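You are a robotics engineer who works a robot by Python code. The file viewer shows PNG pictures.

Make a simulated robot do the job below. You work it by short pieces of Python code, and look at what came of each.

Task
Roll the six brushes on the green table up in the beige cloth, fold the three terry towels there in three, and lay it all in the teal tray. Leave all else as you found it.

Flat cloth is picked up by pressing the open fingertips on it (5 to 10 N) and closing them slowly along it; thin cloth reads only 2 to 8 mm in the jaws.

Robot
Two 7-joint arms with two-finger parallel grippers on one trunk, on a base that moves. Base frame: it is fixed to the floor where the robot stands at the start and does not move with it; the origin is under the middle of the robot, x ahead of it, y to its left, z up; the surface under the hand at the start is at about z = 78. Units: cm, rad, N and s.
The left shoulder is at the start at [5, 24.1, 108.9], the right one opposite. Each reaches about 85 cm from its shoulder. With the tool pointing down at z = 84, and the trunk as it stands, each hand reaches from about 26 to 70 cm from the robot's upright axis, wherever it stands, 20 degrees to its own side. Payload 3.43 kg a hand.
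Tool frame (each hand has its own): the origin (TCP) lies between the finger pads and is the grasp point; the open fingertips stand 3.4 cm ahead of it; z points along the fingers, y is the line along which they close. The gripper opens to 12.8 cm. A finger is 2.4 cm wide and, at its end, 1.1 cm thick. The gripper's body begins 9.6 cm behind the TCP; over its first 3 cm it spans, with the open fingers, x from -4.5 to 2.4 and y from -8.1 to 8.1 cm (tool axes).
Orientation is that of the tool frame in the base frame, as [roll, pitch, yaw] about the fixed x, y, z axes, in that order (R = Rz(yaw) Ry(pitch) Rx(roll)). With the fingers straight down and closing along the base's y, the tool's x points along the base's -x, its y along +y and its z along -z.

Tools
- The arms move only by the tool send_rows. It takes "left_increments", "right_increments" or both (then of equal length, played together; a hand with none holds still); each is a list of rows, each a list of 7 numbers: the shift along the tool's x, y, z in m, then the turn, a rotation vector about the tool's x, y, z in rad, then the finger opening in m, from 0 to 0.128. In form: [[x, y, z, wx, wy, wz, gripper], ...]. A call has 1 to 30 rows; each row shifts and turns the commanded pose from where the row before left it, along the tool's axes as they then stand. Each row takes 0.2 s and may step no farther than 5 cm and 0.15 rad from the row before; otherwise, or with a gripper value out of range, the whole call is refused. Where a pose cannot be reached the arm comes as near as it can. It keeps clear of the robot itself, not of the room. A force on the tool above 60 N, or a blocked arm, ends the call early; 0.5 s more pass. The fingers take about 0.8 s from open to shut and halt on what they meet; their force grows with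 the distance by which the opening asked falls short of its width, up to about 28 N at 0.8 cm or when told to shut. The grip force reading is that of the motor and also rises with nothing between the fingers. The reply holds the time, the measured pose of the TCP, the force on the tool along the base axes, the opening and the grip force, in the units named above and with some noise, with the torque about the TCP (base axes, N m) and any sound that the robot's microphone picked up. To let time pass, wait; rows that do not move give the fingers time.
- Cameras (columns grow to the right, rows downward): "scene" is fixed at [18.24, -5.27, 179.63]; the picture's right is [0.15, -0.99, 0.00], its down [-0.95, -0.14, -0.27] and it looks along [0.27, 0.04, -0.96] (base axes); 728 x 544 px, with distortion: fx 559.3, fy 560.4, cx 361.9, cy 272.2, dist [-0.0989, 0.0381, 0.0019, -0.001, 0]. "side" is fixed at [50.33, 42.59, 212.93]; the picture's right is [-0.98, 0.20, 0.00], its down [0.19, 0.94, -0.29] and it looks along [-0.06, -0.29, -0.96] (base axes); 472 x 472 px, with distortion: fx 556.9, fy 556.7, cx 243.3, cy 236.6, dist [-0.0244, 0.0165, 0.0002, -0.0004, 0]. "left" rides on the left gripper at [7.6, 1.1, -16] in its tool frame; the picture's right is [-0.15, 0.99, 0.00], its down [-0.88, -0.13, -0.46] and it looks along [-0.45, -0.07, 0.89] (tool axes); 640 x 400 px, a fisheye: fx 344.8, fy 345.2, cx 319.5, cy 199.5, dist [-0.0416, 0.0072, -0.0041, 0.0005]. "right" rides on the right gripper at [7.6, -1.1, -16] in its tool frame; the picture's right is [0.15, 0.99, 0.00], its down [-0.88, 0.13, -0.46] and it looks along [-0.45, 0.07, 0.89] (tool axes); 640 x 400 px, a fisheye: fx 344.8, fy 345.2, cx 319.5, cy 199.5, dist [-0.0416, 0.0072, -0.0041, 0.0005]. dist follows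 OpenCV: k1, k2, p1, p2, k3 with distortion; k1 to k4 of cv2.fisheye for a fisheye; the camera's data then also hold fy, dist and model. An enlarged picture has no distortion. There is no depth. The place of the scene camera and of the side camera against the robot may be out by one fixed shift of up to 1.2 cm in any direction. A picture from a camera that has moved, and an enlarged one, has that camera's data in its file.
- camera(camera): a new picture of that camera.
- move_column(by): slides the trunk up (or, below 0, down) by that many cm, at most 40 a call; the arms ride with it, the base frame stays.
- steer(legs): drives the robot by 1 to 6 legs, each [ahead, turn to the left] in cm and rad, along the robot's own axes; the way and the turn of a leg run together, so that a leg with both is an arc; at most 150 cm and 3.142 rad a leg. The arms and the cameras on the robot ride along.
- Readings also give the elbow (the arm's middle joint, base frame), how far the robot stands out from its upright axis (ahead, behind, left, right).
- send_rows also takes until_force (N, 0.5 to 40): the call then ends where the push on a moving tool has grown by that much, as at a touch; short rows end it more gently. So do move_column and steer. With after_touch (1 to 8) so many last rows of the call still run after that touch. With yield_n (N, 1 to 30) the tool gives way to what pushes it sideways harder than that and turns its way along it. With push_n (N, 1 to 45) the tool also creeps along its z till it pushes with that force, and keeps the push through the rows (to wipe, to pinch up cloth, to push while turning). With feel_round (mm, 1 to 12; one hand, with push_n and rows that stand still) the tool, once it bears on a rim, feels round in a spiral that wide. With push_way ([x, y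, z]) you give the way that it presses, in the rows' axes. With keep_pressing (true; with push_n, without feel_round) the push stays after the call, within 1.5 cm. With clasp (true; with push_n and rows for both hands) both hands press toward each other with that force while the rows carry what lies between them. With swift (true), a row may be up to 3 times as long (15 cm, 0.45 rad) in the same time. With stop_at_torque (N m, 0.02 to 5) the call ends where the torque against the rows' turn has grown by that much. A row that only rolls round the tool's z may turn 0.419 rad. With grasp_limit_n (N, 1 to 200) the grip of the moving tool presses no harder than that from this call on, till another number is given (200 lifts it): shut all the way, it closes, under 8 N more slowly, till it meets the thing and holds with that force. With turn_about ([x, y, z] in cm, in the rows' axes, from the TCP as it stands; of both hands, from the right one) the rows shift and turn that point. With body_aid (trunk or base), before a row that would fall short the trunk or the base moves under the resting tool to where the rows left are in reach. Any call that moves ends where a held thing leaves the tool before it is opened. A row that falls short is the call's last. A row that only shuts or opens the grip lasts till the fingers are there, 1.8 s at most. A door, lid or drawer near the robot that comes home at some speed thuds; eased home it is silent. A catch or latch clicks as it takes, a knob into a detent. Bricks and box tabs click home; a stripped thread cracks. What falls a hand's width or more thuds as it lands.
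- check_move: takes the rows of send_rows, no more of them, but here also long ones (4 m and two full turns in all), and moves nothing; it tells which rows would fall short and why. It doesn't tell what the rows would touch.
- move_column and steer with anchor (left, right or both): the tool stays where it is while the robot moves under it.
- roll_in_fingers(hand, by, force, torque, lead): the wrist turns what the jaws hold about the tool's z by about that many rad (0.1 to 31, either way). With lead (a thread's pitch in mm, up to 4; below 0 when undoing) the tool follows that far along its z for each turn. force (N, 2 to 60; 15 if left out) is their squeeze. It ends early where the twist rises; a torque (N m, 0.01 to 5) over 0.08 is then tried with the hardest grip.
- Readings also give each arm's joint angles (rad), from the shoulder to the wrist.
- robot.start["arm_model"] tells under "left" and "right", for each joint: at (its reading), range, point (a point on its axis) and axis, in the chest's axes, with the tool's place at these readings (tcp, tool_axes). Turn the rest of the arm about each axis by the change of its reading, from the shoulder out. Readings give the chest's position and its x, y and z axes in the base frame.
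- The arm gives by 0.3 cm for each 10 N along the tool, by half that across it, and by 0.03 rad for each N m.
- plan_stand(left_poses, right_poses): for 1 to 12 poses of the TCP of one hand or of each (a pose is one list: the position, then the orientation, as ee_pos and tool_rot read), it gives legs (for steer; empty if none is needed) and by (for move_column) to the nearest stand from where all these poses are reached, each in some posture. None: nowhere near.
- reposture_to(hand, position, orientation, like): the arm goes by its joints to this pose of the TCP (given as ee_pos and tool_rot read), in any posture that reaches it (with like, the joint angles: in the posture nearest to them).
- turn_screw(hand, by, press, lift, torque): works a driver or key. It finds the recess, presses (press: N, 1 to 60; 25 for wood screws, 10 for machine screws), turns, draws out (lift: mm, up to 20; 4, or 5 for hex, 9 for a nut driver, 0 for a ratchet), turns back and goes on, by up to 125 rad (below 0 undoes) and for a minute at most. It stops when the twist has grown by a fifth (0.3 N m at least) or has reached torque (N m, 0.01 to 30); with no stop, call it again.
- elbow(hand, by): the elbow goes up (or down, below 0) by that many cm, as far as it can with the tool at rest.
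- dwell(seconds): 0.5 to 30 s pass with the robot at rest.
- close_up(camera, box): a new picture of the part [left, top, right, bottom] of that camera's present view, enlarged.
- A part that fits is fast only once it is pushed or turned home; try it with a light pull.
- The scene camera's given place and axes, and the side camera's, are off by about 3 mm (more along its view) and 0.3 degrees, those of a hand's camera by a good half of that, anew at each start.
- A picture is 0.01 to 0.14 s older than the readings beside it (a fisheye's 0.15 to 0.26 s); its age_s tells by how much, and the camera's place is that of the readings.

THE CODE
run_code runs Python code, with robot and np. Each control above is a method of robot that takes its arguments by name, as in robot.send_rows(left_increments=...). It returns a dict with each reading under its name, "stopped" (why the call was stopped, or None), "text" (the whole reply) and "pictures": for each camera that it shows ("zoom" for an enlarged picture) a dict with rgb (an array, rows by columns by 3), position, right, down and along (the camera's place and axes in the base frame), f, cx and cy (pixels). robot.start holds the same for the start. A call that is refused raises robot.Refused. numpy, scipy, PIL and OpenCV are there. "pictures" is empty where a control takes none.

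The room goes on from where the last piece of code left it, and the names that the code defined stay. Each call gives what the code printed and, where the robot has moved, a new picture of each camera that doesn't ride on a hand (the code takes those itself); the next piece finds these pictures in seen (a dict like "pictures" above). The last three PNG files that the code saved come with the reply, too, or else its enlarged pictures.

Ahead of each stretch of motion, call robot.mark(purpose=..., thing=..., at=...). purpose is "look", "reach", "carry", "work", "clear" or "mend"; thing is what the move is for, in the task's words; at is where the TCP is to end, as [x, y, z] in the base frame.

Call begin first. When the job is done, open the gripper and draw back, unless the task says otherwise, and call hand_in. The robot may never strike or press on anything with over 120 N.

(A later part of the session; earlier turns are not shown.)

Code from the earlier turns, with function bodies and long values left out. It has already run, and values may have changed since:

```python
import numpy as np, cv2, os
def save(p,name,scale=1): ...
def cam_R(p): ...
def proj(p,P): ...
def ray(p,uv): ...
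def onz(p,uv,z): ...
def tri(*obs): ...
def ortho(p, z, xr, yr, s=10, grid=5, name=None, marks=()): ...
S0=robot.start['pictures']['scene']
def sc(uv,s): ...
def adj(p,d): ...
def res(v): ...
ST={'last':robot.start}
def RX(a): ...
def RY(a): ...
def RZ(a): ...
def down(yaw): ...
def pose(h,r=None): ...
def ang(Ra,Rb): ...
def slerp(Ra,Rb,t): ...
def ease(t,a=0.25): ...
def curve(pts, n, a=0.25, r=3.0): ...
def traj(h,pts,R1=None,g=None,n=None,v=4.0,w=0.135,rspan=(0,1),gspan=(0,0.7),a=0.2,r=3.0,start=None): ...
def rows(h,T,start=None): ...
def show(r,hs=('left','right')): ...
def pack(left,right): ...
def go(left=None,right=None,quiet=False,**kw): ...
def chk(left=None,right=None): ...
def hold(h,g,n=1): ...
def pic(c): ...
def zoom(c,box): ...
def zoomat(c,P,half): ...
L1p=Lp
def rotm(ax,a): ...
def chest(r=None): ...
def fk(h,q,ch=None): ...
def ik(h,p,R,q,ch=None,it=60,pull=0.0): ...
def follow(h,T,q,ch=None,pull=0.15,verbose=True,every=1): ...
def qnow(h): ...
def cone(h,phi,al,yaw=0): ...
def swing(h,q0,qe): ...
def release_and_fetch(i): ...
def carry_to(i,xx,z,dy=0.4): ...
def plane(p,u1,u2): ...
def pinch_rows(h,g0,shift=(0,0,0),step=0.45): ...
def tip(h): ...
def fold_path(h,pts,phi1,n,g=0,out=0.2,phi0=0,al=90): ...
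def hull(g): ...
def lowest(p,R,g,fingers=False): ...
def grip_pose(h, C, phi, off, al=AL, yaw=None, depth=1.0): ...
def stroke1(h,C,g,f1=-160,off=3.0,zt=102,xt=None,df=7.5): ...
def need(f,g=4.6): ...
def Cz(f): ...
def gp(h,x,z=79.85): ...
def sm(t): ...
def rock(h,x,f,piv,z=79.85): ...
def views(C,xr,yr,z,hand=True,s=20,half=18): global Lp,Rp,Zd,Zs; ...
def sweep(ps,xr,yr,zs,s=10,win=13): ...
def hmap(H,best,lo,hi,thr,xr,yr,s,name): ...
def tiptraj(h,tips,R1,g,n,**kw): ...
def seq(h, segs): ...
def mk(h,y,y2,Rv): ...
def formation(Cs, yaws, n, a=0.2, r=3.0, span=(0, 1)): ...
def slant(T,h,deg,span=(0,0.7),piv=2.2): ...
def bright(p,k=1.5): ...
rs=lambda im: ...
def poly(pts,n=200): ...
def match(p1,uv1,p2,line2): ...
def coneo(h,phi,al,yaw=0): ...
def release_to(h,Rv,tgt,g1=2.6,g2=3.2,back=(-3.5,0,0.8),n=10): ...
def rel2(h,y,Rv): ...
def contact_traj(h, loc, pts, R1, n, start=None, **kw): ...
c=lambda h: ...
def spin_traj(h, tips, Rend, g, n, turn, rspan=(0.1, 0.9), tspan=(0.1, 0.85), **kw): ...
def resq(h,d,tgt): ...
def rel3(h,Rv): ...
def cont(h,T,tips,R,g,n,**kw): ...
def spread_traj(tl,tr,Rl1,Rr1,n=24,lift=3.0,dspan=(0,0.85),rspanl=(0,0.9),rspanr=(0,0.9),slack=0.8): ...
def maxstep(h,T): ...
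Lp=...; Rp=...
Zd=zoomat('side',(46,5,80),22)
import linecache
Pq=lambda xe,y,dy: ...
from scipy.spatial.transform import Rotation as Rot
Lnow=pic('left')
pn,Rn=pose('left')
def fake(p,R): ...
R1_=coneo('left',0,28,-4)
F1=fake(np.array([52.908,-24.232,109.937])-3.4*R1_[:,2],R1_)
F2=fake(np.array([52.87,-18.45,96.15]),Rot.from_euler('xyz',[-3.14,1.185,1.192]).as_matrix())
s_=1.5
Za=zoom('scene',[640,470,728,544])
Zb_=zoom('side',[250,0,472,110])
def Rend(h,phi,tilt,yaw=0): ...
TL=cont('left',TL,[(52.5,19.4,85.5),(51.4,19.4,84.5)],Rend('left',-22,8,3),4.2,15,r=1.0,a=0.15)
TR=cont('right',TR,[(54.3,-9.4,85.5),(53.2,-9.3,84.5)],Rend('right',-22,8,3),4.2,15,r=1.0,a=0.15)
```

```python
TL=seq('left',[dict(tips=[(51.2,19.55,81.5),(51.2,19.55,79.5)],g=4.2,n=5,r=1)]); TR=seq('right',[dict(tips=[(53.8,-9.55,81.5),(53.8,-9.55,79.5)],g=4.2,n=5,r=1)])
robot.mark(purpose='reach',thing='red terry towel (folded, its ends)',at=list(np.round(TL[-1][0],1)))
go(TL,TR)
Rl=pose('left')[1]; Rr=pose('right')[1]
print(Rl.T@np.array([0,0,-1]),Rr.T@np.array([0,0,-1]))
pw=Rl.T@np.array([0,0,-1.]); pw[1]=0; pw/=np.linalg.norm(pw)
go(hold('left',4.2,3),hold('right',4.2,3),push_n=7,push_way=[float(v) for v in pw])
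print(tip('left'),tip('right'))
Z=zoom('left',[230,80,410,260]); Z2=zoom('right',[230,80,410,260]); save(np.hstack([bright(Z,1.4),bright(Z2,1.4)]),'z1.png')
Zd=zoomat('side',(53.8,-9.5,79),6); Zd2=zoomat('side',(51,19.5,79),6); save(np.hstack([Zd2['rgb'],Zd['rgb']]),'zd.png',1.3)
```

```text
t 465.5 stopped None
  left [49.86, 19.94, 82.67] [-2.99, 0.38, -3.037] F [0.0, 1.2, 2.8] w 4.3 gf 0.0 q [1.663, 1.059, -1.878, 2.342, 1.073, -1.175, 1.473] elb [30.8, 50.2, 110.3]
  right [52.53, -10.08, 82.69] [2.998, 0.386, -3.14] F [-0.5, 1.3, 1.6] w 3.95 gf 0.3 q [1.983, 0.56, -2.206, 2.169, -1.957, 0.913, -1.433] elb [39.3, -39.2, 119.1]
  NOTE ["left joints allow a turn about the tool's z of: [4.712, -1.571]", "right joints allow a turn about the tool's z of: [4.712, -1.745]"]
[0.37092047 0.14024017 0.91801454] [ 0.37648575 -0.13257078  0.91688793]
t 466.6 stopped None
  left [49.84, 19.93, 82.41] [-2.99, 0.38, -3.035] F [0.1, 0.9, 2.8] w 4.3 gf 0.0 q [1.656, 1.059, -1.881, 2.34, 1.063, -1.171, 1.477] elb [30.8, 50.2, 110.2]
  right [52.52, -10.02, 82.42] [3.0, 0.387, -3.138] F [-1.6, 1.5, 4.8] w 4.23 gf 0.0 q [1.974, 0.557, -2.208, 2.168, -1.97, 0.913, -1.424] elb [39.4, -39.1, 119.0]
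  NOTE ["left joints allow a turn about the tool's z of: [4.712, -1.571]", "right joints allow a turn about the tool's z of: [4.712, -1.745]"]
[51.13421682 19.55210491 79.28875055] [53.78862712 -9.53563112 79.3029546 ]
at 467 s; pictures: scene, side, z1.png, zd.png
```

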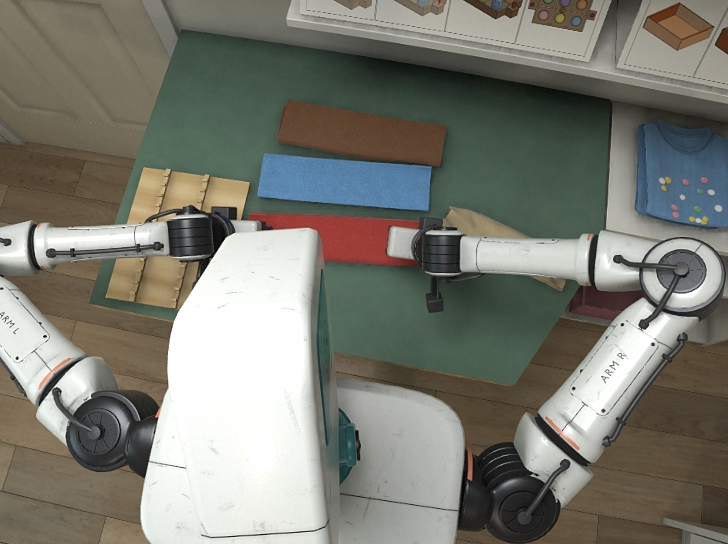

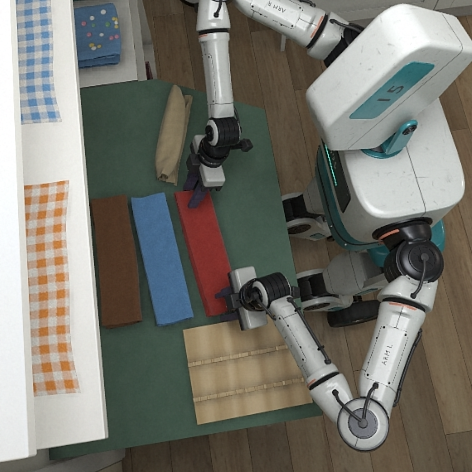

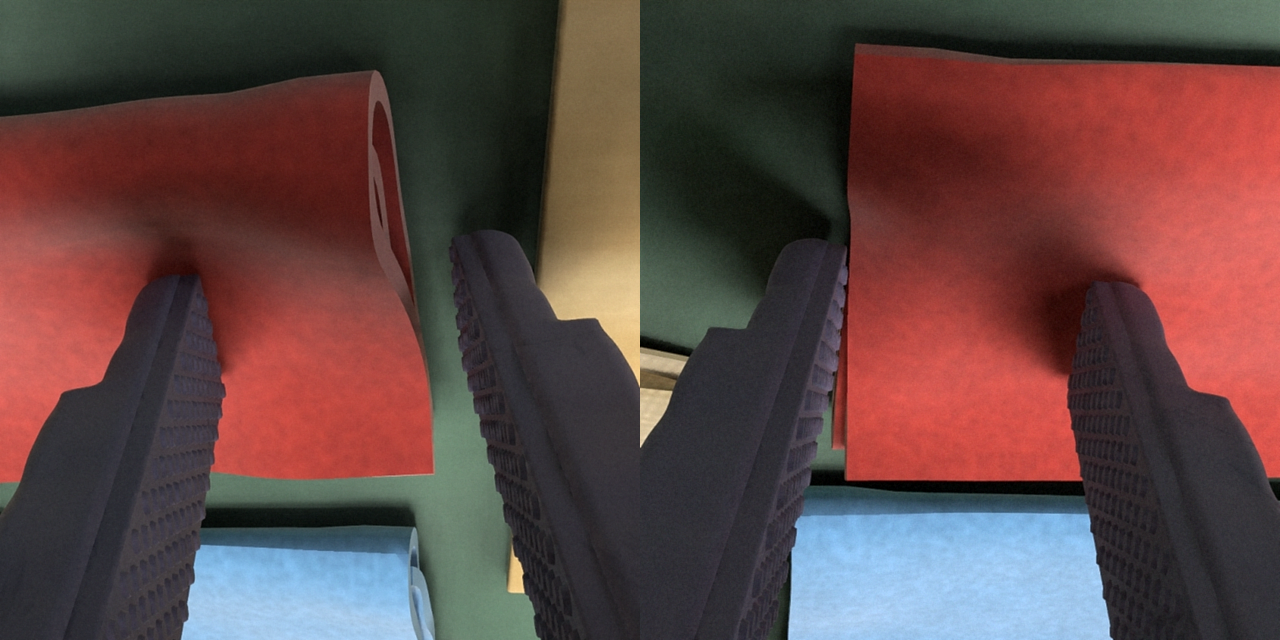

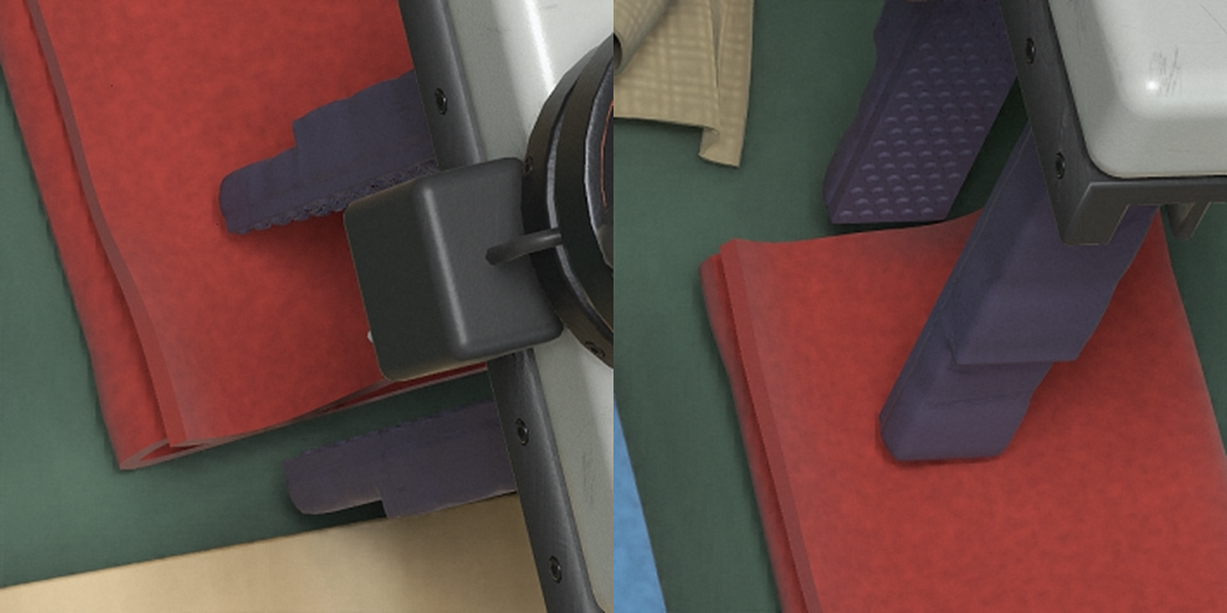

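```python
def endpinch(h,phi,yaw,dz=-0.2,g0=4.2,sched=((4.2,11),(4.2,13),(3.7,14),(3.2,16),(2.7,19),(2.2,22),(1.7,24),(1.25,25)),gfin=1.25):
    p,R=pose(h); s=-1 if h=='left' else 1
    c0=p+R@np.array([1.0,s*g0/2,3.4])+np.array([0,0,dz]); T=[]
    for g,t in sched:
        Rk=Rend(h,phi,t,yaw); T.append((c0-Rk@np.array([1.0,s*g/2,3.4]),Rk,g))
    T+= [(T[-1][0],T[-1][1],0)]*2
    return T
TL=endpinch('left',-22,3); TR=endpinch('right',-22,3)
for p,R,g in TL[:-2]: print(g,(p+R@np.array([1.0,g/2,3.4])).round(2),(p+R@np.array([1.0,g/2+0.9,3.4])).round(2),(p+R@np.array([1.0,-g/2,3.4])).round(2))
follow('left',TL,qnow('left'),every=4)
r=chk(TL,TR)
```

```text
4.2 [50.1  21.49 78.21] [50.05 22.38 78.04] [50.31 17.38 79.01]
4.2 [50.1  21.46 78.07] [50.05 22.34 77.87] [50.31 17.38 79.01]
3.7 [50.13 20.96 78.12] [50.08 21.83 77.9 ] [50.31 17.38 79.01]
3.2 [50.15 20.45 78.13] [50.11 21.31 77.88] [50.31 17.38 79.01]
2.7 [50.18 19.93 78.13] [50.14 20.78 77.84] [50.31 17.38 79.01]
2.2 [50.21 19.41 78.19] [50.16 20.25 77.85] [50.31 17.38 79.01]
1.7 [50.23 18.93 78.32] [50.19 19.75 77.95] [50.31 17.38 79.01]
1.25 [50.26 18.51 78.48] [50.21 19.32 78.1 ] [50.31 17.38 79.01]
0 [49.8 20.1 82.1] [ 1.49  1.12 -1.72  2.34  1.05 -1.17  1.42] err 0.00 0.000 margin 0.17 elb [ 29.  51. 108.] wr [ 41.  24. 104.]
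4 [49.8 19.8 81.9] [ 1.18  1.21 -1.41  2.33  1.07 -1.08  1.31] err 0.00 0.000 margin 0.18 elb [ 26.  52. 105.] wr [ 41.  26. 103.]
8 [49.9 19.4 81.9] [ 1.01  1.26 -1.26  2.32  1.11 -0.97  1.24] err 0.00 0.000 margin 0.19 elb [ 24.  53. 104.] wr [ 41.  28. 102.]
9 [49.9 19.4 81.9] [ 0.99  1.26 -1.24  2.32  1.11 -0.98  1.24] err 0.00 0.000 margin 0.19 elb [ 24.  53. 104.] wr [ 41.  28. 102.]
every row is in reach
at 467 s; pictures: scene, side
```

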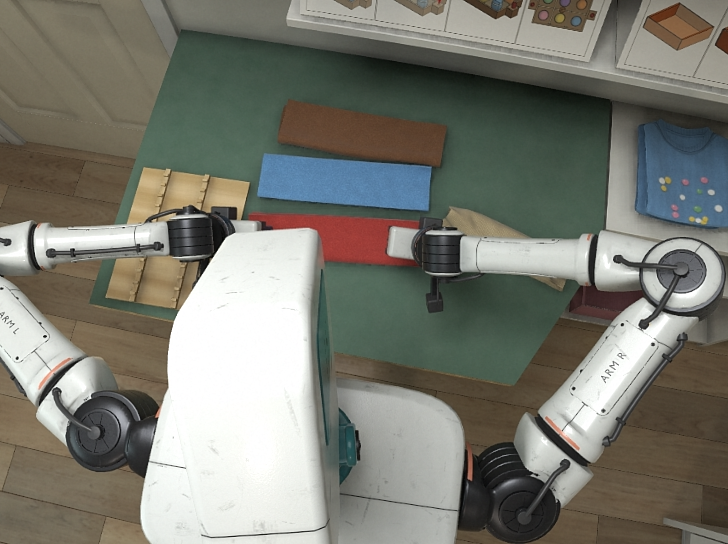

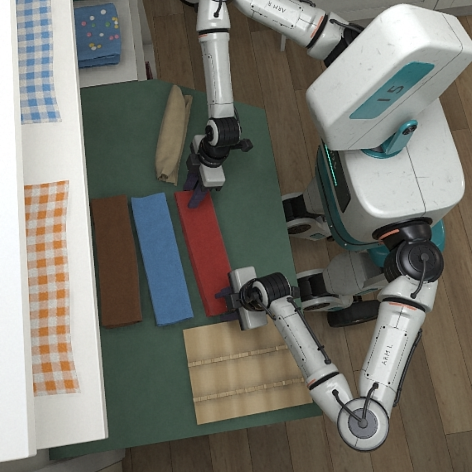

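```python
SCH=((4.2,10),(4.2,11.5),(3.7,12.5),(3.2,14.5),(2.7,17),(2.2,20),(1.7,23),(1.25,24))
TL=endpinch('left',-22,3,sched=SCH); TR=endpinch('right',-22,3,sched=SCH)
robot.mark(purpose='reach',thing='red terry towel (folded, its ends)',at=list(np.round(TL[-1][0],1)))
go(TL[:-1],TR[:-1])
print(tip('left'),tip('right'))
Z=zoom('left',[230,80,410,260]); Z2=zoom('right',[230,80,410,260]); save(np.hstack([bright(Z,1.4),bright(Z2,1.4)]),'z1.png')
Zd=zoomat('side',(53.8,-8.5,79),7); Zd2=zoomat('side',(51,18.5,79),7); save(np.hstack([Zd2['rgb'],Zd['rgb']]),'zd.png',1.3)
```

```text
t 469.9 stopped None
  left [49.88, 19.31, 82.04] [-2.693, 0.346, -2.925] F [-1.1, 1.6, 3.5] w 1.08 gf 26.1 q [1.567, 1.248, -1.862, 2.323, 1.115, -0.843, 1.353] elb [25.6, 52.9, 108.8]
  right [52.45, -9.47, 81.89] [2.686, 0.347, 3.023] F [-0.5, 0.4, 4.8] w 0.98 gf 27.0 q [1.874, 0.778, -2.201, 2.189, -2.073, 0.654, -1.457] elb [36.4, -44.7, 115.2]
  NOTE ["left joints allow a turn about the tool's z of: [4.538, -1.571]", "right joints allow a turn about the tool's z of: [5.585, -1.92]"]
[51.21159626 18.09316048 79.15796027] [53.65803088 -8.10737549 79.01877799]
at 470 s; pictures: scene, side, z1.png, zd.png
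```

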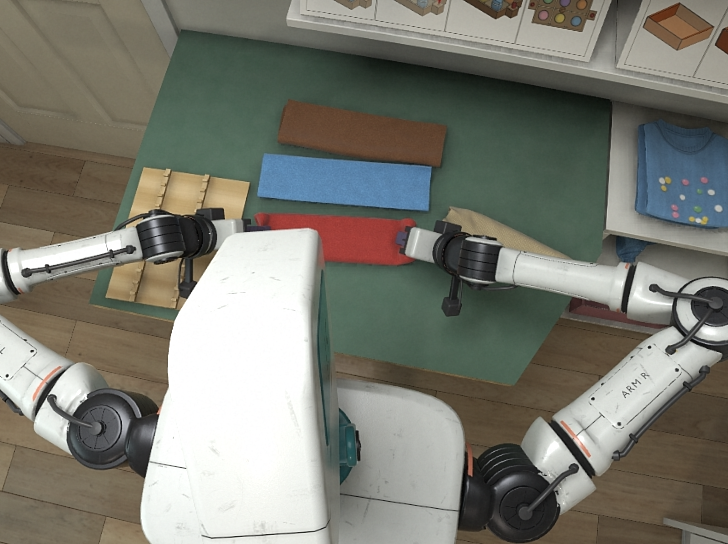

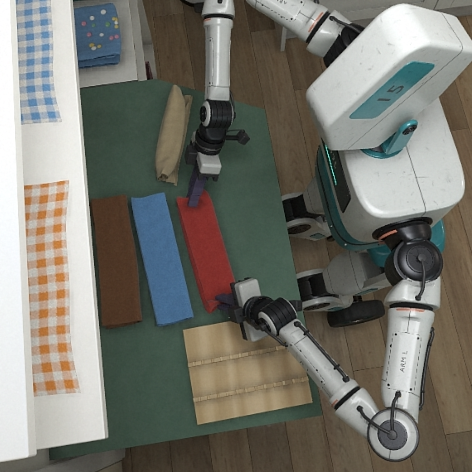

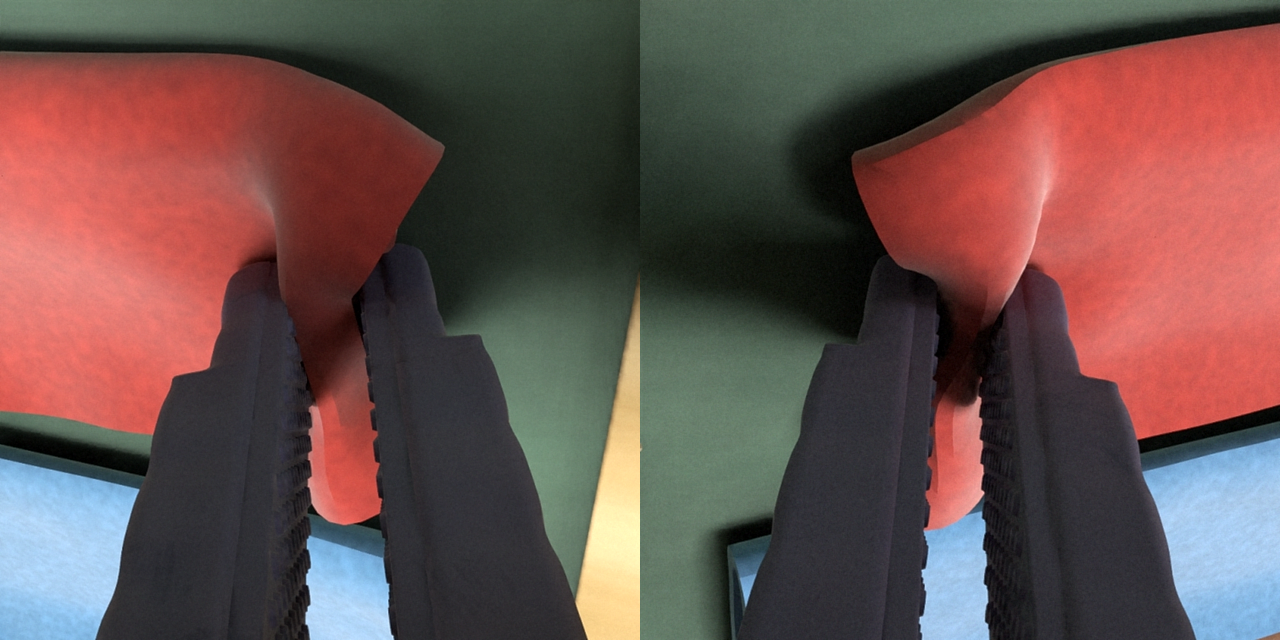

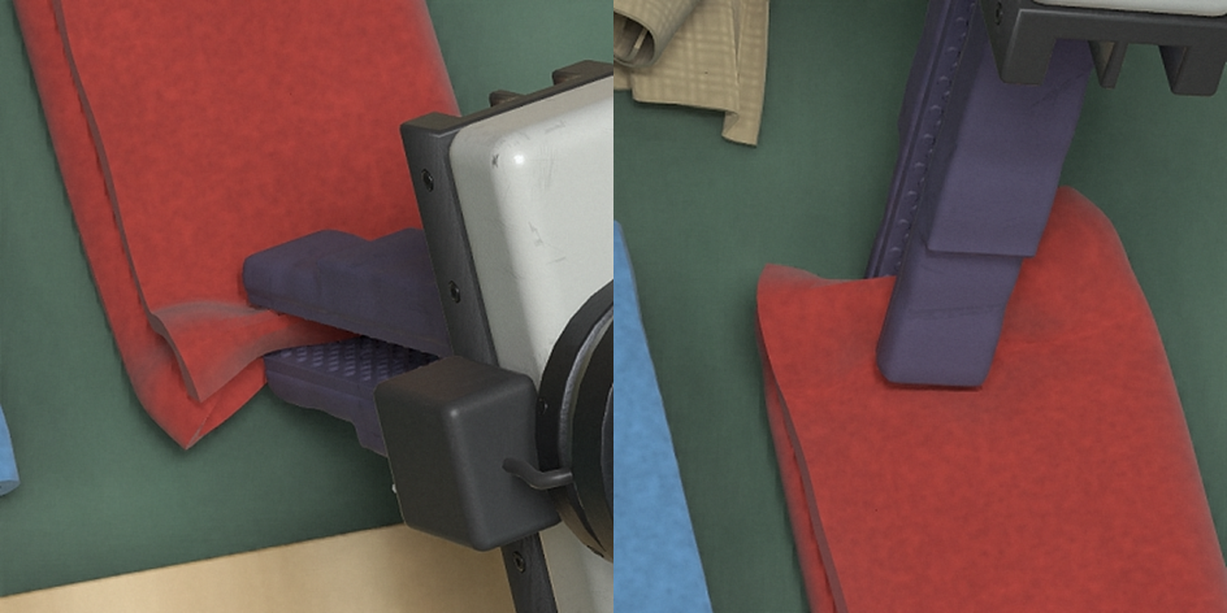

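```python
Dn=pic('side')
xr,yr=(-80,60),(-60,120)
save(np.hstack([ortho(Dn,0,xr,yr,s=4,grid=20),ortho(L1p,0,xr,yr,s=4,grid=20)]),'o1.png')
save(bright(L1p,1.3),'a.png',1.5)
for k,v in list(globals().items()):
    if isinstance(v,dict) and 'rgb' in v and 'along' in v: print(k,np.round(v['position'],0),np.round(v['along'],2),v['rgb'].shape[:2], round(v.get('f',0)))
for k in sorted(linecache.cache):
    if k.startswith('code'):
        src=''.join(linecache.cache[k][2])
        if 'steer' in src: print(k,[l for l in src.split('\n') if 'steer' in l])
```

```text
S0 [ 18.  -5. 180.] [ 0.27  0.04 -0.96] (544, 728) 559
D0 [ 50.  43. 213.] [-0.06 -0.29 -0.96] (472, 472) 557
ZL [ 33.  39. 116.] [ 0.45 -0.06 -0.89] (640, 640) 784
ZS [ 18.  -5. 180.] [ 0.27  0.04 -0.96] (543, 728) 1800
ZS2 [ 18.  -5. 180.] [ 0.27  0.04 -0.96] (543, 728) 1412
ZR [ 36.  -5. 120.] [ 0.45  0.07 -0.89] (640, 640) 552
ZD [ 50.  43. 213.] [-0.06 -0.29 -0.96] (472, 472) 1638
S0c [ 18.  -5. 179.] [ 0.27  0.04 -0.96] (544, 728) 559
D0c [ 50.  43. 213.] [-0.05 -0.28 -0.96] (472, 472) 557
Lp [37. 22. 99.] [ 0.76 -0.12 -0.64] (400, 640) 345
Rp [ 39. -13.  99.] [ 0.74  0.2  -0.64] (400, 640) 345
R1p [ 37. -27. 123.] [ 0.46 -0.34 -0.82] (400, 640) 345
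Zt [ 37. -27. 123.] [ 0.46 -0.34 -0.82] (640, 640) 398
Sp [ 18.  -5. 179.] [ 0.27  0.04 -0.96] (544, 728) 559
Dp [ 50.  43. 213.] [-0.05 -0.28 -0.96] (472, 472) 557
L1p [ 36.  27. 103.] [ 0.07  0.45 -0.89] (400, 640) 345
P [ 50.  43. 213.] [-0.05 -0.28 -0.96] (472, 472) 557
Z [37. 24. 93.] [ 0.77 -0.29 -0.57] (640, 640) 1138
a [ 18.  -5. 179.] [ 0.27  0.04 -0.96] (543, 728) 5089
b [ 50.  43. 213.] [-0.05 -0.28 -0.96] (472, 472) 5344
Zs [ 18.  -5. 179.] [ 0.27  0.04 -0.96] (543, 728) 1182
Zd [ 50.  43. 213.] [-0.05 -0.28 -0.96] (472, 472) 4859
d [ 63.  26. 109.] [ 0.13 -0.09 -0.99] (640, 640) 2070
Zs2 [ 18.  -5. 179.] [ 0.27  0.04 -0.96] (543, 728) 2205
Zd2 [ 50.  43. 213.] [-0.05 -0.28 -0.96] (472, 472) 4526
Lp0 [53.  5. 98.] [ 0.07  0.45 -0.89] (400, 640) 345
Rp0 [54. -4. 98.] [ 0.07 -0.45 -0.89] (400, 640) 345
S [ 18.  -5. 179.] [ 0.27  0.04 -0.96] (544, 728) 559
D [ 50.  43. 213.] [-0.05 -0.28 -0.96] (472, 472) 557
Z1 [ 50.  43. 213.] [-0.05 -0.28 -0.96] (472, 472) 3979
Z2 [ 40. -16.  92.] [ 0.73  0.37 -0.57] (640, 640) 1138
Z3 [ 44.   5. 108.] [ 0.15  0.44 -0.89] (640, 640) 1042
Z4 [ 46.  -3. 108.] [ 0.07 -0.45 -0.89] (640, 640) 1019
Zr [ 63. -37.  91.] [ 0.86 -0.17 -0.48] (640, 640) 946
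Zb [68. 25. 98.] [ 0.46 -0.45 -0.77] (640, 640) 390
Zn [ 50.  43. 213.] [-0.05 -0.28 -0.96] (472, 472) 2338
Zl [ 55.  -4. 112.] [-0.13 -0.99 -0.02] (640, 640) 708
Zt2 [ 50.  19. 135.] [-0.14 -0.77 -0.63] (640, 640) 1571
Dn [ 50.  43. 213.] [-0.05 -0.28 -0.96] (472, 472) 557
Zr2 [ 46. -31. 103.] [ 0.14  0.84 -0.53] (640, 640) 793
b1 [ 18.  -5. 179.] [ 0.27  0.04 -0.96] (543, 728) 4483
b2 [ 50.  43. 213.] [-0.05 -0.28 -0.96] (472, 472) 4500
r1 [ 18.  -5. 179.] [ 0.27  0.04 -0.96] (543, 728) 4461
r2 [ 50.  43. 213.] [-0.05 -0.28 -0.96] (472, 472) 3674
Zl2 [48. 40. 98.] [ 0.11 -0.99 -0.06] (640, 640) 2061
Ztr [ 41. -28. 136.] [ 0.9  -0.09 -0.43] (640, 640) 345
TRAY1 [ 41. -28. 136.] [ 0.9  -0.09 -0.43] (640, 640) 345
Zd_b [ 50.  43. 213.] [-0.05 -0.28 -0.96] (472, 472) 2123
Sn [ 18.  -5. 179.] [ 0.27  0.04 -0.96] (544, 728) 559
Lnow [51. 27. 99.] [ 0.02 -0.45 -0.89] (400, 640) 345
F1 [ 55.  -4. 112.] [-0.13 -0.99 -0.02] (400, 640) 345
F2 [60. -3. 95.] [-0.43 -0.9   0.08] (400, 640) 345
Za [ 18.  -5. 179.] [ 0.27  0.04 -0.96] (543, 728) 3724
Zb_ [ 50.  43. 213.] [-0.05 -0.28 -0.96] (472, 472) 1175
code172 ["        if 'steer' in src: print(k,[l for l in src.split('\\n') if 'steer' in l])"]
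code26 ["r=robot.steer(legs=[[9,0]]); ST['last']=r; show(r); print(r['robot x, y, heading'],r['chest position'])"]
at 470 s; pictures: o1.png, a.png
```

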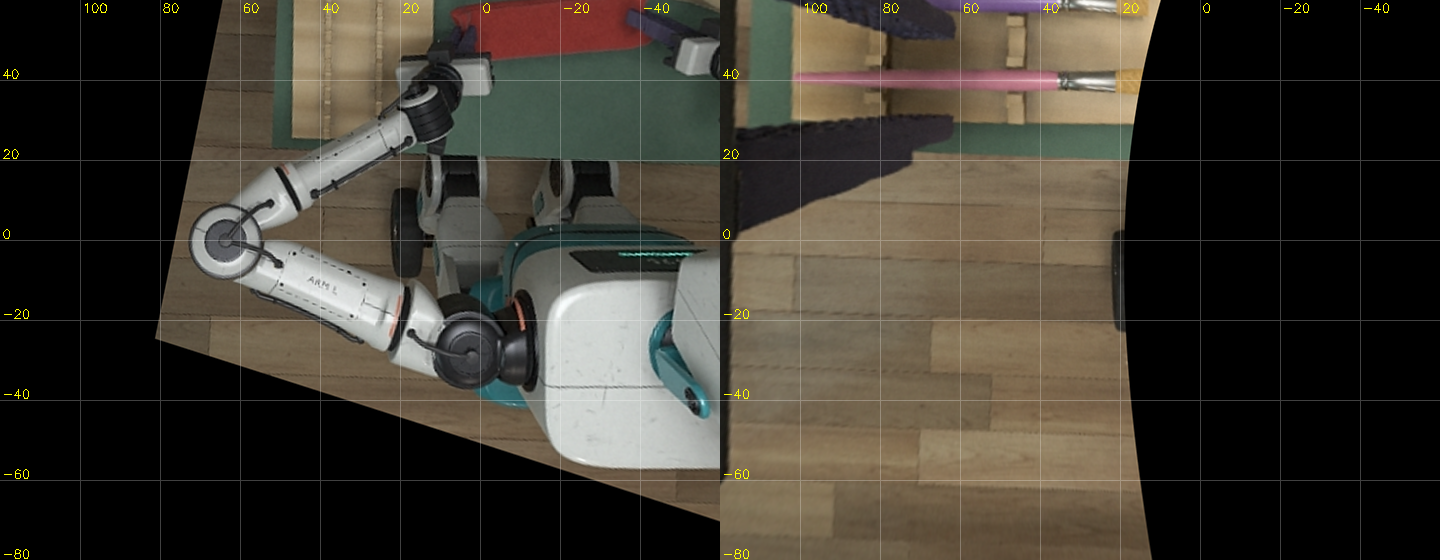

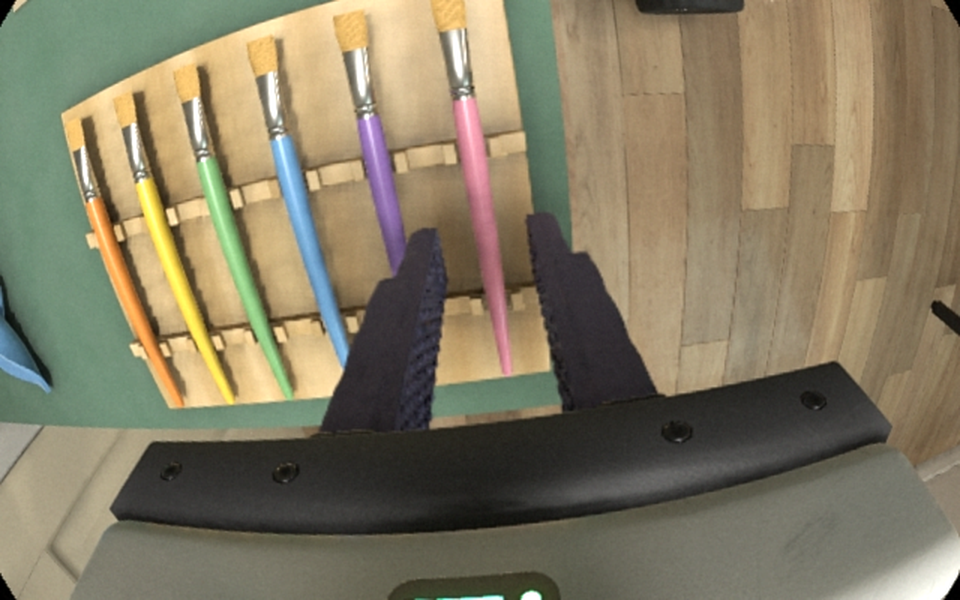

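```python
def two(C,yaw,d,phi,tilt):
    C=np.array(C,float); u=RZ(yaw)@np.array([0,1.,0])
    return (C+u*d/2,Rend('left',phi,tilt,yaw)),(C-u*d/2,Rend('right',phi,tilt,yaw))
def two_traj(Cs,yaw,d,phi,tilt,n,r=3.0,a=0.2,yspan=(0,1),rspan=(0,1),g=0):
    a0,b0=tip('left'),tip('right'); c0=(a0+b0)/2; v=a0-b0; d0=np.linalg.norm(v[:2]); y0=np.degrees(np.arctan2(-v[0],v[1])); dz0=v[2]
    Rl0,Rr0=RZ(-y0)@pose('left')[1],RZ(-y0)@pose('right')[1]
    P,u,_=curve([c0]+list(Cs),n,a,r); TL=[];TR=[]
    for c,t in zip(P,u):
        f=lambda sp: float(np.clip((t-sp[0])/(sp[1]-sp[0]),0,1))
        yw=y0+(yaw-y0)*f(yspan); Q=RZ(yw); w=Q@np.array([0,(d0+(d-d0)*f(rspan))/2,dz0/2*(1-t)])
        Rl=Q@slerp(Rl0,Rend('left',phi,tilt),f(rspan)); Rr=Q@slerp(Rr0,Rend('right',phi,tilt),f(rspan))
        TL.append((c+w-3.4*Rl[:,2],Rl,g)); TR.append((c-w-3.4*Rr[:,2],Rr,g))
    return TL,TR
TL,TR=two_traj([(52.4,5,85),(53,1,92)],6,26.2,-24,6,10,rspan=(0.15,1))
follow('left',TL,qnow('left'),every=3); follow('right',TR,qnow('right'),every=3)
r=chk(TL,TR); print(maxstep('left',TL))
if r['text'].startswith('every'):
    robot.mark(purpose='carry',thing='red terry towel',at=list(np.round(TL[-1][0],1)))
    r=go(TL,TR); print(r['stands out'])
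    Lp=pic('left'); Rp=pic('right'); save(np.hstack([bright(Lp,1.3),bright(Rp,1.3)]),'h.png',1.2)
    save(zoomat('side',(53,1,90),20),'zd.png',1.5); save(zoomat('scene',(53,1,90),20),'zs.png')
```

```text
0 [49.9 19.3 82.5] [ 1.42  1.26 -1.68  2.33  1.13 -0.9   1.32] err 0.00 0.000 margin 0.19 elb [ 25.  53. 107.] wr [ 41.  28. 102.]
3 [49.8 18.8 87.3] [ 1.36  1.2  -1.4   2.38  1.21 -1.18  1.36] err 0.00 0.000 margin 0.14 elb [ 27.  52. 107.] wr [ 40.  25. 108.]
6 [50.  16.3 92.1] [ 1.57  0.97 -1.41  2.35  1.3  -1.46  1.52] err 0.00 0.000 margin 0.16 elb [ 33.  49. 110.] wr [ 40.  20. 113.]
9 [50.2 14.2 95.1] [ 1.84  0.81 -1.57  2.29  1.41 -1.5   1.62] err 0.00 0.000 margin 0.22 elb [ 36.  45. 115.] wr [ 40.  15. 117.]
0 [52.5 -9.5 82.3] [ 1.64  0.87 -1.92  2.19 -2.05  0.83 -1.6 ] err 0.00 0.000 margin 0.32 elb [ 35. -47. 110.] wr [ 44. -19. 102.]
3 [52.5 -9.4 87.2] [ 1.55  0.86 -1.61  2.22 -1.94  1.12 -1.7 ] err 0.00 0.000 margin 0.30 elb [ 36. -46. 109.] wr [ 44. -17. 108.]
6 [ 52.8 -11.1  92. ] [ 1.7   0.82 -1.58  2.2  -1.8   1.3  -1.76] err 0.00 0.000 margin 0.31 elb [ 36. -45. 112.] wr [ 44. -16. 113.]
9 [ 53.  -12.5  95.1] [ 1.84  0.79 -1.61  2.18 -1.7   1.38 -1.81] err 0.00 0.000 margin 0.33 elb [ 36. -45. 116.] wr [ 44. -16. 117.]
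every row is in reach
(np.float64(1.83), np.float64(0.047))
t 472.3 stopped None
  left [50.25, 14.19, 94.94] [-3.03, 0.415, -2.993] F [-0.5, 1.6, 0.1] w 1.08 gf 25.6 q [1.934, 0.803, -1.679, 2.29, 1.44, -1.435, 1.632] elb [35.5, 45.0, 117.3]
  right [53.09, -12.41, 94.97] [3.026, 0.417, -3.084] F [-1.1, 2.9, 0.8] w 0.91 gf 25.1 q [2.292, 0.691, -2.114, 2.18, -1.539, 1.021, -1.785] elb [33.4, -42.6, 125.0]
  NOTE ["left joints allow a turn about the tool's z of: [4.538, -1.396]", "right joints allow a turn about the tool's z of: [4.887, -1.222]"]
[47.0, 28.0, 51.0, 50.0]
at 472 s; pictures: scene, side, h.png, zd.png, zs.png
```

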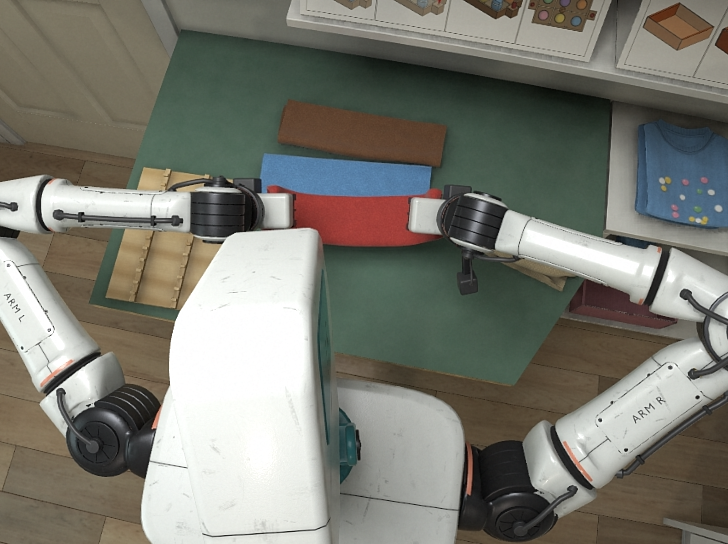

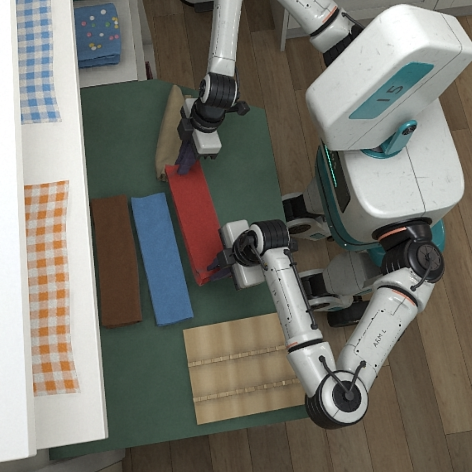

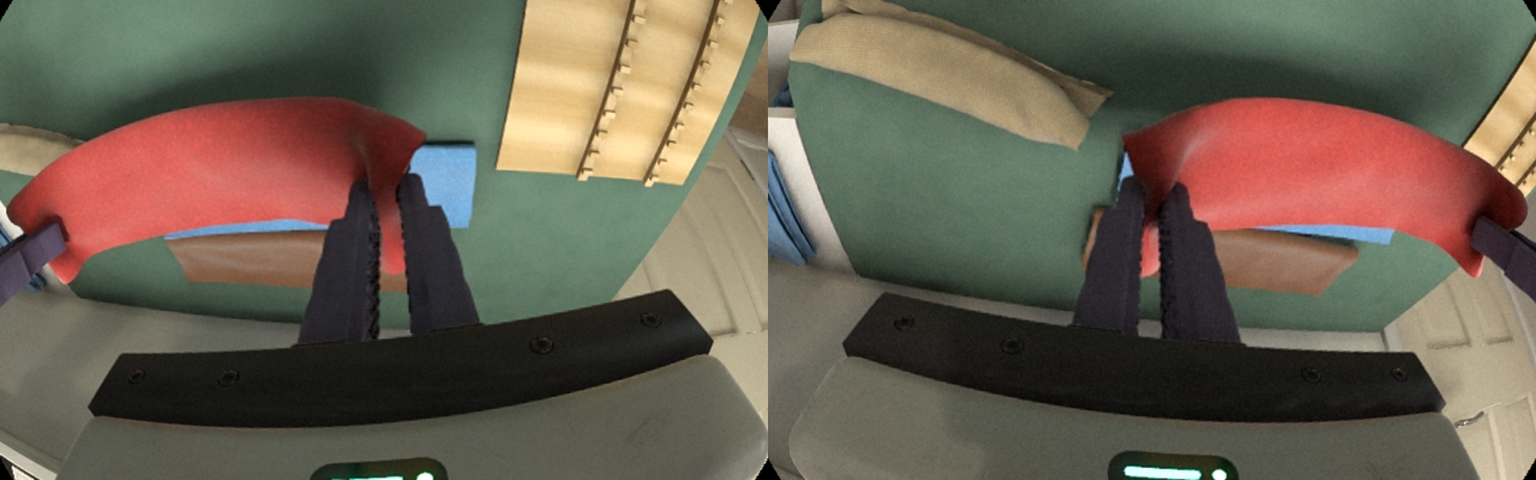

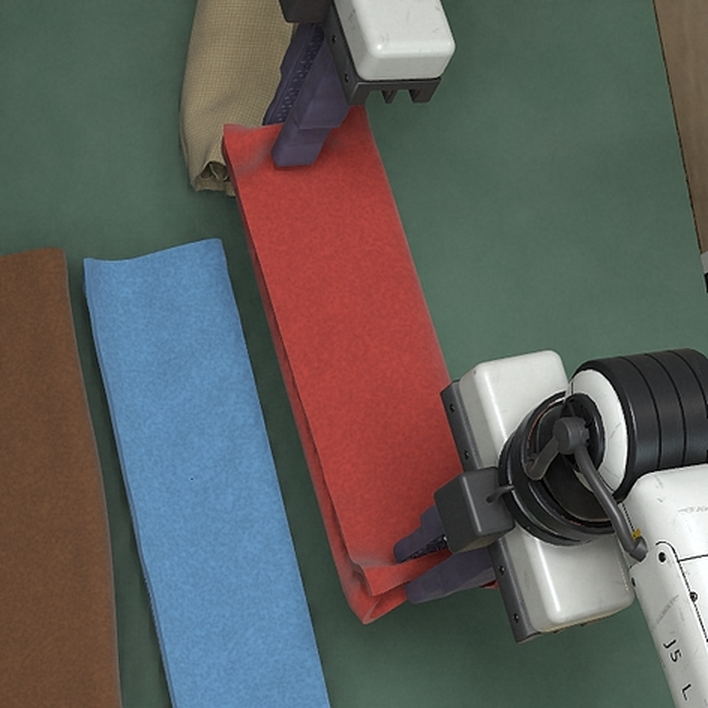

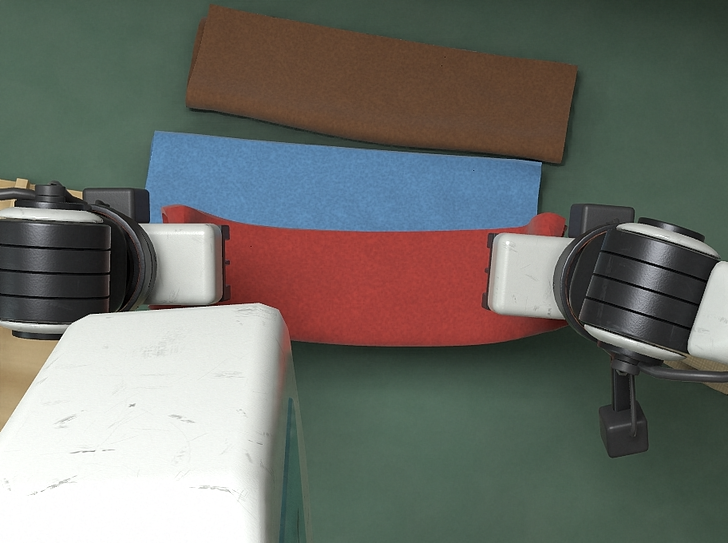

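```python
from matplotlib.path import Path as _P
```

```text
Traceback (most recent call last):
  File "code174", line 1, in <module>
    from matplotlib.path import Path as _P
ModuleNotFoundError: No module named 'matplotlib'
at 472 s; pictures: none, as the robot has not moved
```

```python
OB={'table':np.array([(33,49),(29.6,-31),(56,-47),(92,-48),(95.5,47)],np.float32),
    'cab':np.array([(61,-47),(58,-119),(90,-120),(93,-48)],np.float32),
    'counter':np.array([(6,-96),(3,-160),(-150,-160),(-150,-89)],np.float32),
    'bin':np.array([(20,-128),(48,-128),(48,-156),(20,-156)],np.float32)}
SHELF=np.array([(73.6,14),(67.4,-132),(92,-132),(95,14)],np.float32)
BODY=np.array([(22,17),(22,8),(22,0),(22,-8),(22,-17),(12,-23),(0,-23),(-12,-23),(-20,-20),(-27,-15),(-28,0),(-27,15),(-20,20),(-12,23),(0,23),(12,23),(17,20),(17,-20)])
def base(): return np.array(ST['last']['robot x, y, heading'],float)
def simlegs(b,legs,m=12):
    out=[np.array(b,float)]
    for s,t in legs:
        for k in range(m):
            x,y,h=out[-1]; ds=s/m; dt=t/m; c=ds*(np.sinc(dt/2/np.pi)); out.append(np.array([x+c*np.cos(h+dt/2),y+c*np.sin(h+dt/2),h+dt]))
    return np.array(out)
def r2(h): return np.array([[np.cos(h),-np.sin(h)],[np.sin(h),np.cos(h)]])
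def armpts():
    b=base(); out={}
    for h in ('left','right'):
        p,R=pose(h); out[h+'_elb']=np.array(ST['last'][h+'_elbow']); out[h+'_wr']=p-23.6*R[:,2]
    return {k:(r2(-b[2])@(v[:2]-b[:2]),v[2]) for k,v in out.items()}
def clear(legs,b=None,verbose=True):
    b=base() if b is None else b; S=simlegs(b,legs); res={}
    sd=lambda poly,p:-cv2.pointPolygonTest(poly,(float(p[0]),float(p[1])),True)
    for k,poly in OB.items():
        d=[min(sd(poly,r2(s[2])@q+s[:2]) for q in BODY) for s in S]; d=np.array(d); res[k]=(round(float(d[4:].min()),1),int(d[4:].argmin()+4))
    for k,(q,z) in armpts().items():
        d=np.array([sd(SHELF,r2(s[2])@q+s[:2])-6.5 for s in S]); res[k]=(round(float(d.min()),1),int(d.argmin()),round(float(z)))
    if verbose: print(np.round(S[12::12],2).tolist(),res)
    return S,res
for legs in ([[-12,-0.7],[0,-0.72],[42,0],[38,1.07]],[[-16,-1.35],[44,0],[38,1.0]],[[-18,-1.25],[52,0],[30,0.9]],[[-22,-1.2],[56,0],[30,0.85]],[[-20,-1.25],[62,0],[22,0.9]]):
    print(legs); clear(legs)
```

```text
[[-12, -0.7], [0, -0.72], [42, 0], [38, 1.07]]
[[-2.04, 3.9, -0.7], [-2.04, 3.9, -1.42], [4.35, -37.61, -1.42], [27.34, -65.59, -0.35]] {'table': (1.1, 4), 'cab': (6.8, 48), 'counter': (12.4, 44), 'bin': (36.7, 48), 'left_elb': (-2.6, 48, 117), 'left_wr': (1.6, 48, 116), 'right_elb': (26.0, 48, 125), 'right_wr': (7.9, 48, 116)}
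[[-16, -1.35], [44, 0], [38, 1.0]]
[[-2.57, 9.12, -1.35], [7.15, -33.79, -1.35], [31.25, -61.12, -0.35]] {'table': (-0.3, 26), 'cab': (3.0, 36), 'counter': (18.1, 32), 'bin': (41.2, 36), 'left_elb': (-6.3, 36, 117), 'left_wr': (-2.1, 36, 116), 'right_elb': (22.2, 36, 125), 'right_wr': (4.2, 36, 116)}
[[-18, -1.25], [52, 0], [30, 0.9]]
[[-4.68, 9.72, -1.25], [11.82, -39.59, -1.25], [32.06, -60.35, -0.35]] {'table': (-2.5, 23), 'cab': (2.3, 36), 'counter': (19.1, 31), 'bin': (41.9, 36), 'left_elb': (-7.2, 35, 117), 'left_wr': (-2.9, 36, 116), 'right_elb': (21.5, 36, 125), 'right_wr': (3.4, 36, 116)}
[[-22, -1.2], [56, 0], [30, 0.85]]
[[-8.1, 11.55, -1.2], [12.3, -40.61, -1.2], [33.13, -60.93, -0.35]] {'table': (-2.3, 21), 'cab': (1.2, 36), 'counter': (19.2, 31), 'bin': (41.4, 36), 'left_elb': (-8.2, 35, 117), 'left_wr': (-4.0, 36, 116), 'right_elb': (20.4, 36, 125), 'right_wr': (2.3, 36, 116)}
[[-20, -1.25], [62, 0], [22, 0.9]]
[[-6.2, 10.81, -1.25], [13.47, -47.98, -1.25], [28.32, -63.21, -0.35]] {'table': (-1.8, 24), 'cab': (5.9, 36), 'counter': (14.8, 31), 'bin': (39.1, 36), 'left_elb': (-5.5, 31, 117), 'left_wr': (0.8, 36, 116), 'right_elb': (25.1, 36, 125), 'right_wr': (7.1, 36, 116)}
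at 472 s; pictures: none, as the robot has not moved
```

```python
from scipy.optimize import fsolve
def solve3(b,tgt,s1,t1):
    # reverse arc (s1,t1), straight s2, arc (s3,t3)
    t3=tgt[2]-b[2]-t1
    f=lambda v: simlegs(b,[[s1,t1],[v[0],0],[v[1],t3]],m=1)[-1][:2]-np.array(tgt[:2])
    v=fsolve(f,[45,25]); return [[s1,t1],[round(float(v[0]),1),0],[round(float(v[1]),1),round(float(t3),3)]]
TG=(19,-63,-0.45)
for s1 in (-16,-20,-24):
    for t1 in (-1.3,-1.4,-1.5):
        legs=solve3(base(),TG,s1,t1); print(legs); clear(legs)
```

```text
[[-16, -1.3], [71.4, 0], [4.2, 0.848]]
[[-2.87, 8.88, -1.3], [16.37, -59.88, -1.3], [18.99, -63.0, -0.45]] {'table': (-1.6, 22), 'cab': (14.3, 35), 'counter': (9.3, 26), 'bin': (38.4, 31), 'left_elb': (-5.3, 28, 117), 'left_wr': (9.7, 36, 116), 'right_elb': (31.3, 0, 125), 'right_wr': (19.1, 36, 116)}
[[-16, -1.4], [58.3, 0], [19.4, 0.948]]
[[-2.27, 9.35, -1.4], [7.75, -48.08, -1.4], [19.01, -62.99, -0.45]] {'table': (0.0, 4), 'cab': (14.3, 36), 'counter': (10.8, 33), 'bin': (39.1, 36), 'left_elb': (0.5, 32, 117), 'left_wr': (9.7, 36, 116), 'right_elb': (31.3, 0, 125), 'right_wr': (19.1, 36, 116)}
[[-16, -1.5], [47.6, 0], [32.0, 1.048]]
[[-1.65, 9.78, -1.5], [1.81, -37.69, -1.5], [18.98, -62.97, -0.45]] {'table': (-0.2, 4), 'cab': (14.4, 36), 'counter': (11.1, 34), 'bin': (39.1, 36), 'left_elb': (2.4, 35, 117), 'left_wr': (9.7, 36, 116), 'right_elb': (31.3, 0, 125), 'right_wr': (19.1, 36, 116)}
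[[-20, -1.3], [69.3, 0], [9.9, 0.848]]
[[-5.84, 11.13, -1.3], [12.83, -55.61, -1.3], [19.0, -62.97, -0.45]] {'table': (0.8, 23), 'cab': (14.4, 36), 'counter': (10.5, 32), 'bin': (39.1, 36), 'left_elb': (-2.5, 29, 117), 'left_wr': (9.7, 36, 116), 'right_elb': (31.3, 0, 125), 'right_wr': (19.1, 36, 116)}
[[-20, -1.4], [56.5, 0], [24.8, 0.948]]
[[-5.09, 11.72, -1.4], [4.62, -43.94, -1.4], [19.01, -63.0, -0.45]] {'table': (1.3, 4), 'cab': (14.3, 36), 'counter': (11.2, 34), 'bin': (39.1, 36), 'left_elb': (1.8, 33, 117), 'left_wr': (9.7, 36, 116), 'right_elb': (31.3, 0, 125), 'right_wr': (19.1, 36, 116)}
[[-20, -1.5], [46.0, 0], [37.2, 1.048]]
[[-4.31, 12.25, -1.5], [-0.97, -33.62, -1.5], [18.99, -63.01, -0.45]] {'table': (1.1, 4), 'cab': (14.4, 36), 'counter': (11.2, 34), 'bin': (39.1, 36), 'left_elb': (2.5, 36, 117), 'left_wr': (9.7, 36, 116), 'right_elb': (31.3, 0, 125), 'right_wr': (19.1, 36, 116)}
[[-24, -1.3], [67.3, 0], [15.5, 0.848]]
[[-8.81, 13.38, -1.3], [9.33, -51.43, -1.3], [18.98, -62.97, -0.45]] {'table': (2.5, 19), 'cab': (14.4, 36), 'counter': (10.8, 33), 'bin': (39.1, 36), 'left_elb': (-0.2, 31, 117), 'left_wr': (9.7, 36, 116), 'right_elb': (31.3, 0, 125), 'right_wr': (19.1, 36, 116)}
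[[-24, -1.4], [54.7, 0], [30.2, 0.948]]
[[-7.91, 14.09, -1.4], [1.49, -39.8, -1.4], [19.02, -63.01, -0.45]] {'table': (2.6, 4), 'cab': (14.3, 36), 'counter': (11.2, 34), 'bin': (39.1, 36), 'left_elb': (2.5, 35, 117), 'left_wr': (9.7, 36, 116), 'right_elb': (31.3, 0, 125), 'right_wr': (19.1, 36, 116)}
[[-24, -1.5], [44.4, 0], [42.4, 1.048]]
[[-6.98, 14.73, -1.5], [-3.75, -29.56, -1.5], [19.0, -63.04, -0.45]] {'table': (2.4, 4), 'cab': (14.4, 36), 'counter': (11.4, 34), 'bin': (39.0, 36), 'left_elb': (2.5, 36, 117), 'left_wr': (9.7, 36, 116), 'right_elb': (31.3, 0, 125), 'right_wr': (19.1, 36, 116)}
at 472 s; pictures: none, as the robot has not moved
```

```python
TG=(17.5,-64,-0.42)
legs=solve3(base(),TG,-22,-1.45); print(legs); clear(legs)
robot.mark(purpose='carry',thing='red terry towel',at=[58,-82,95])
r=robot.steer(legs=legs[:2]); ST['last']=r; show(r); print(r['robot x, y, heading'],r['chest position'])
Lp=pic('left'); Rp=pic('right'); save(np.hstack([bright(Lp,1.3),bright(Rp,1.3)]),'h.png',1.2)
```

```text
[[-22, -1.45], [54.8, 0], [29.7, 1.028]]
[[-6.08, 13.2, -1.45], [0.63, -41.18, -1.45], [17.53, -64.02, -0.42]] {'table': (1.9, 4), 'cab': (16.0, 36), 'counter': (9.6, 34), 'bin': (38.1, 36), 'left_elb': (4.5, 34, 117), 'left_wr': (11.2, 36, 116), 'right_elb': (31.3, 0, 125), 'right_wr': (19.7, 36, 116)}
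t 479.1 stopped None
  left [18.56, -80.78, 94.95] [-3.032, 0.415, 1.832] F [1.1, -0.7, -0.7] w 0.77 gf 17.2 q [1.934, 0.799, -1.679, 2.288, 1.44, -1.436, 1.635] elb [47.5, -62.8, 117.3]
  right [-7.52, -86.48, 94.98] [3.03, 0.419, 1.745] F [4.4, 1.1, -0.5] w 0.84 gf 23.6 q [2.29, 0.689, -2.112, 2.18, -1.539, 1.023, -1.787] elb [-39.6, -70.3, 125.0]
[0.06, -41.55, -1.465] [-0.06, -41.28, 109.3]
at 479 s; pictures: scene, side, h.png
```

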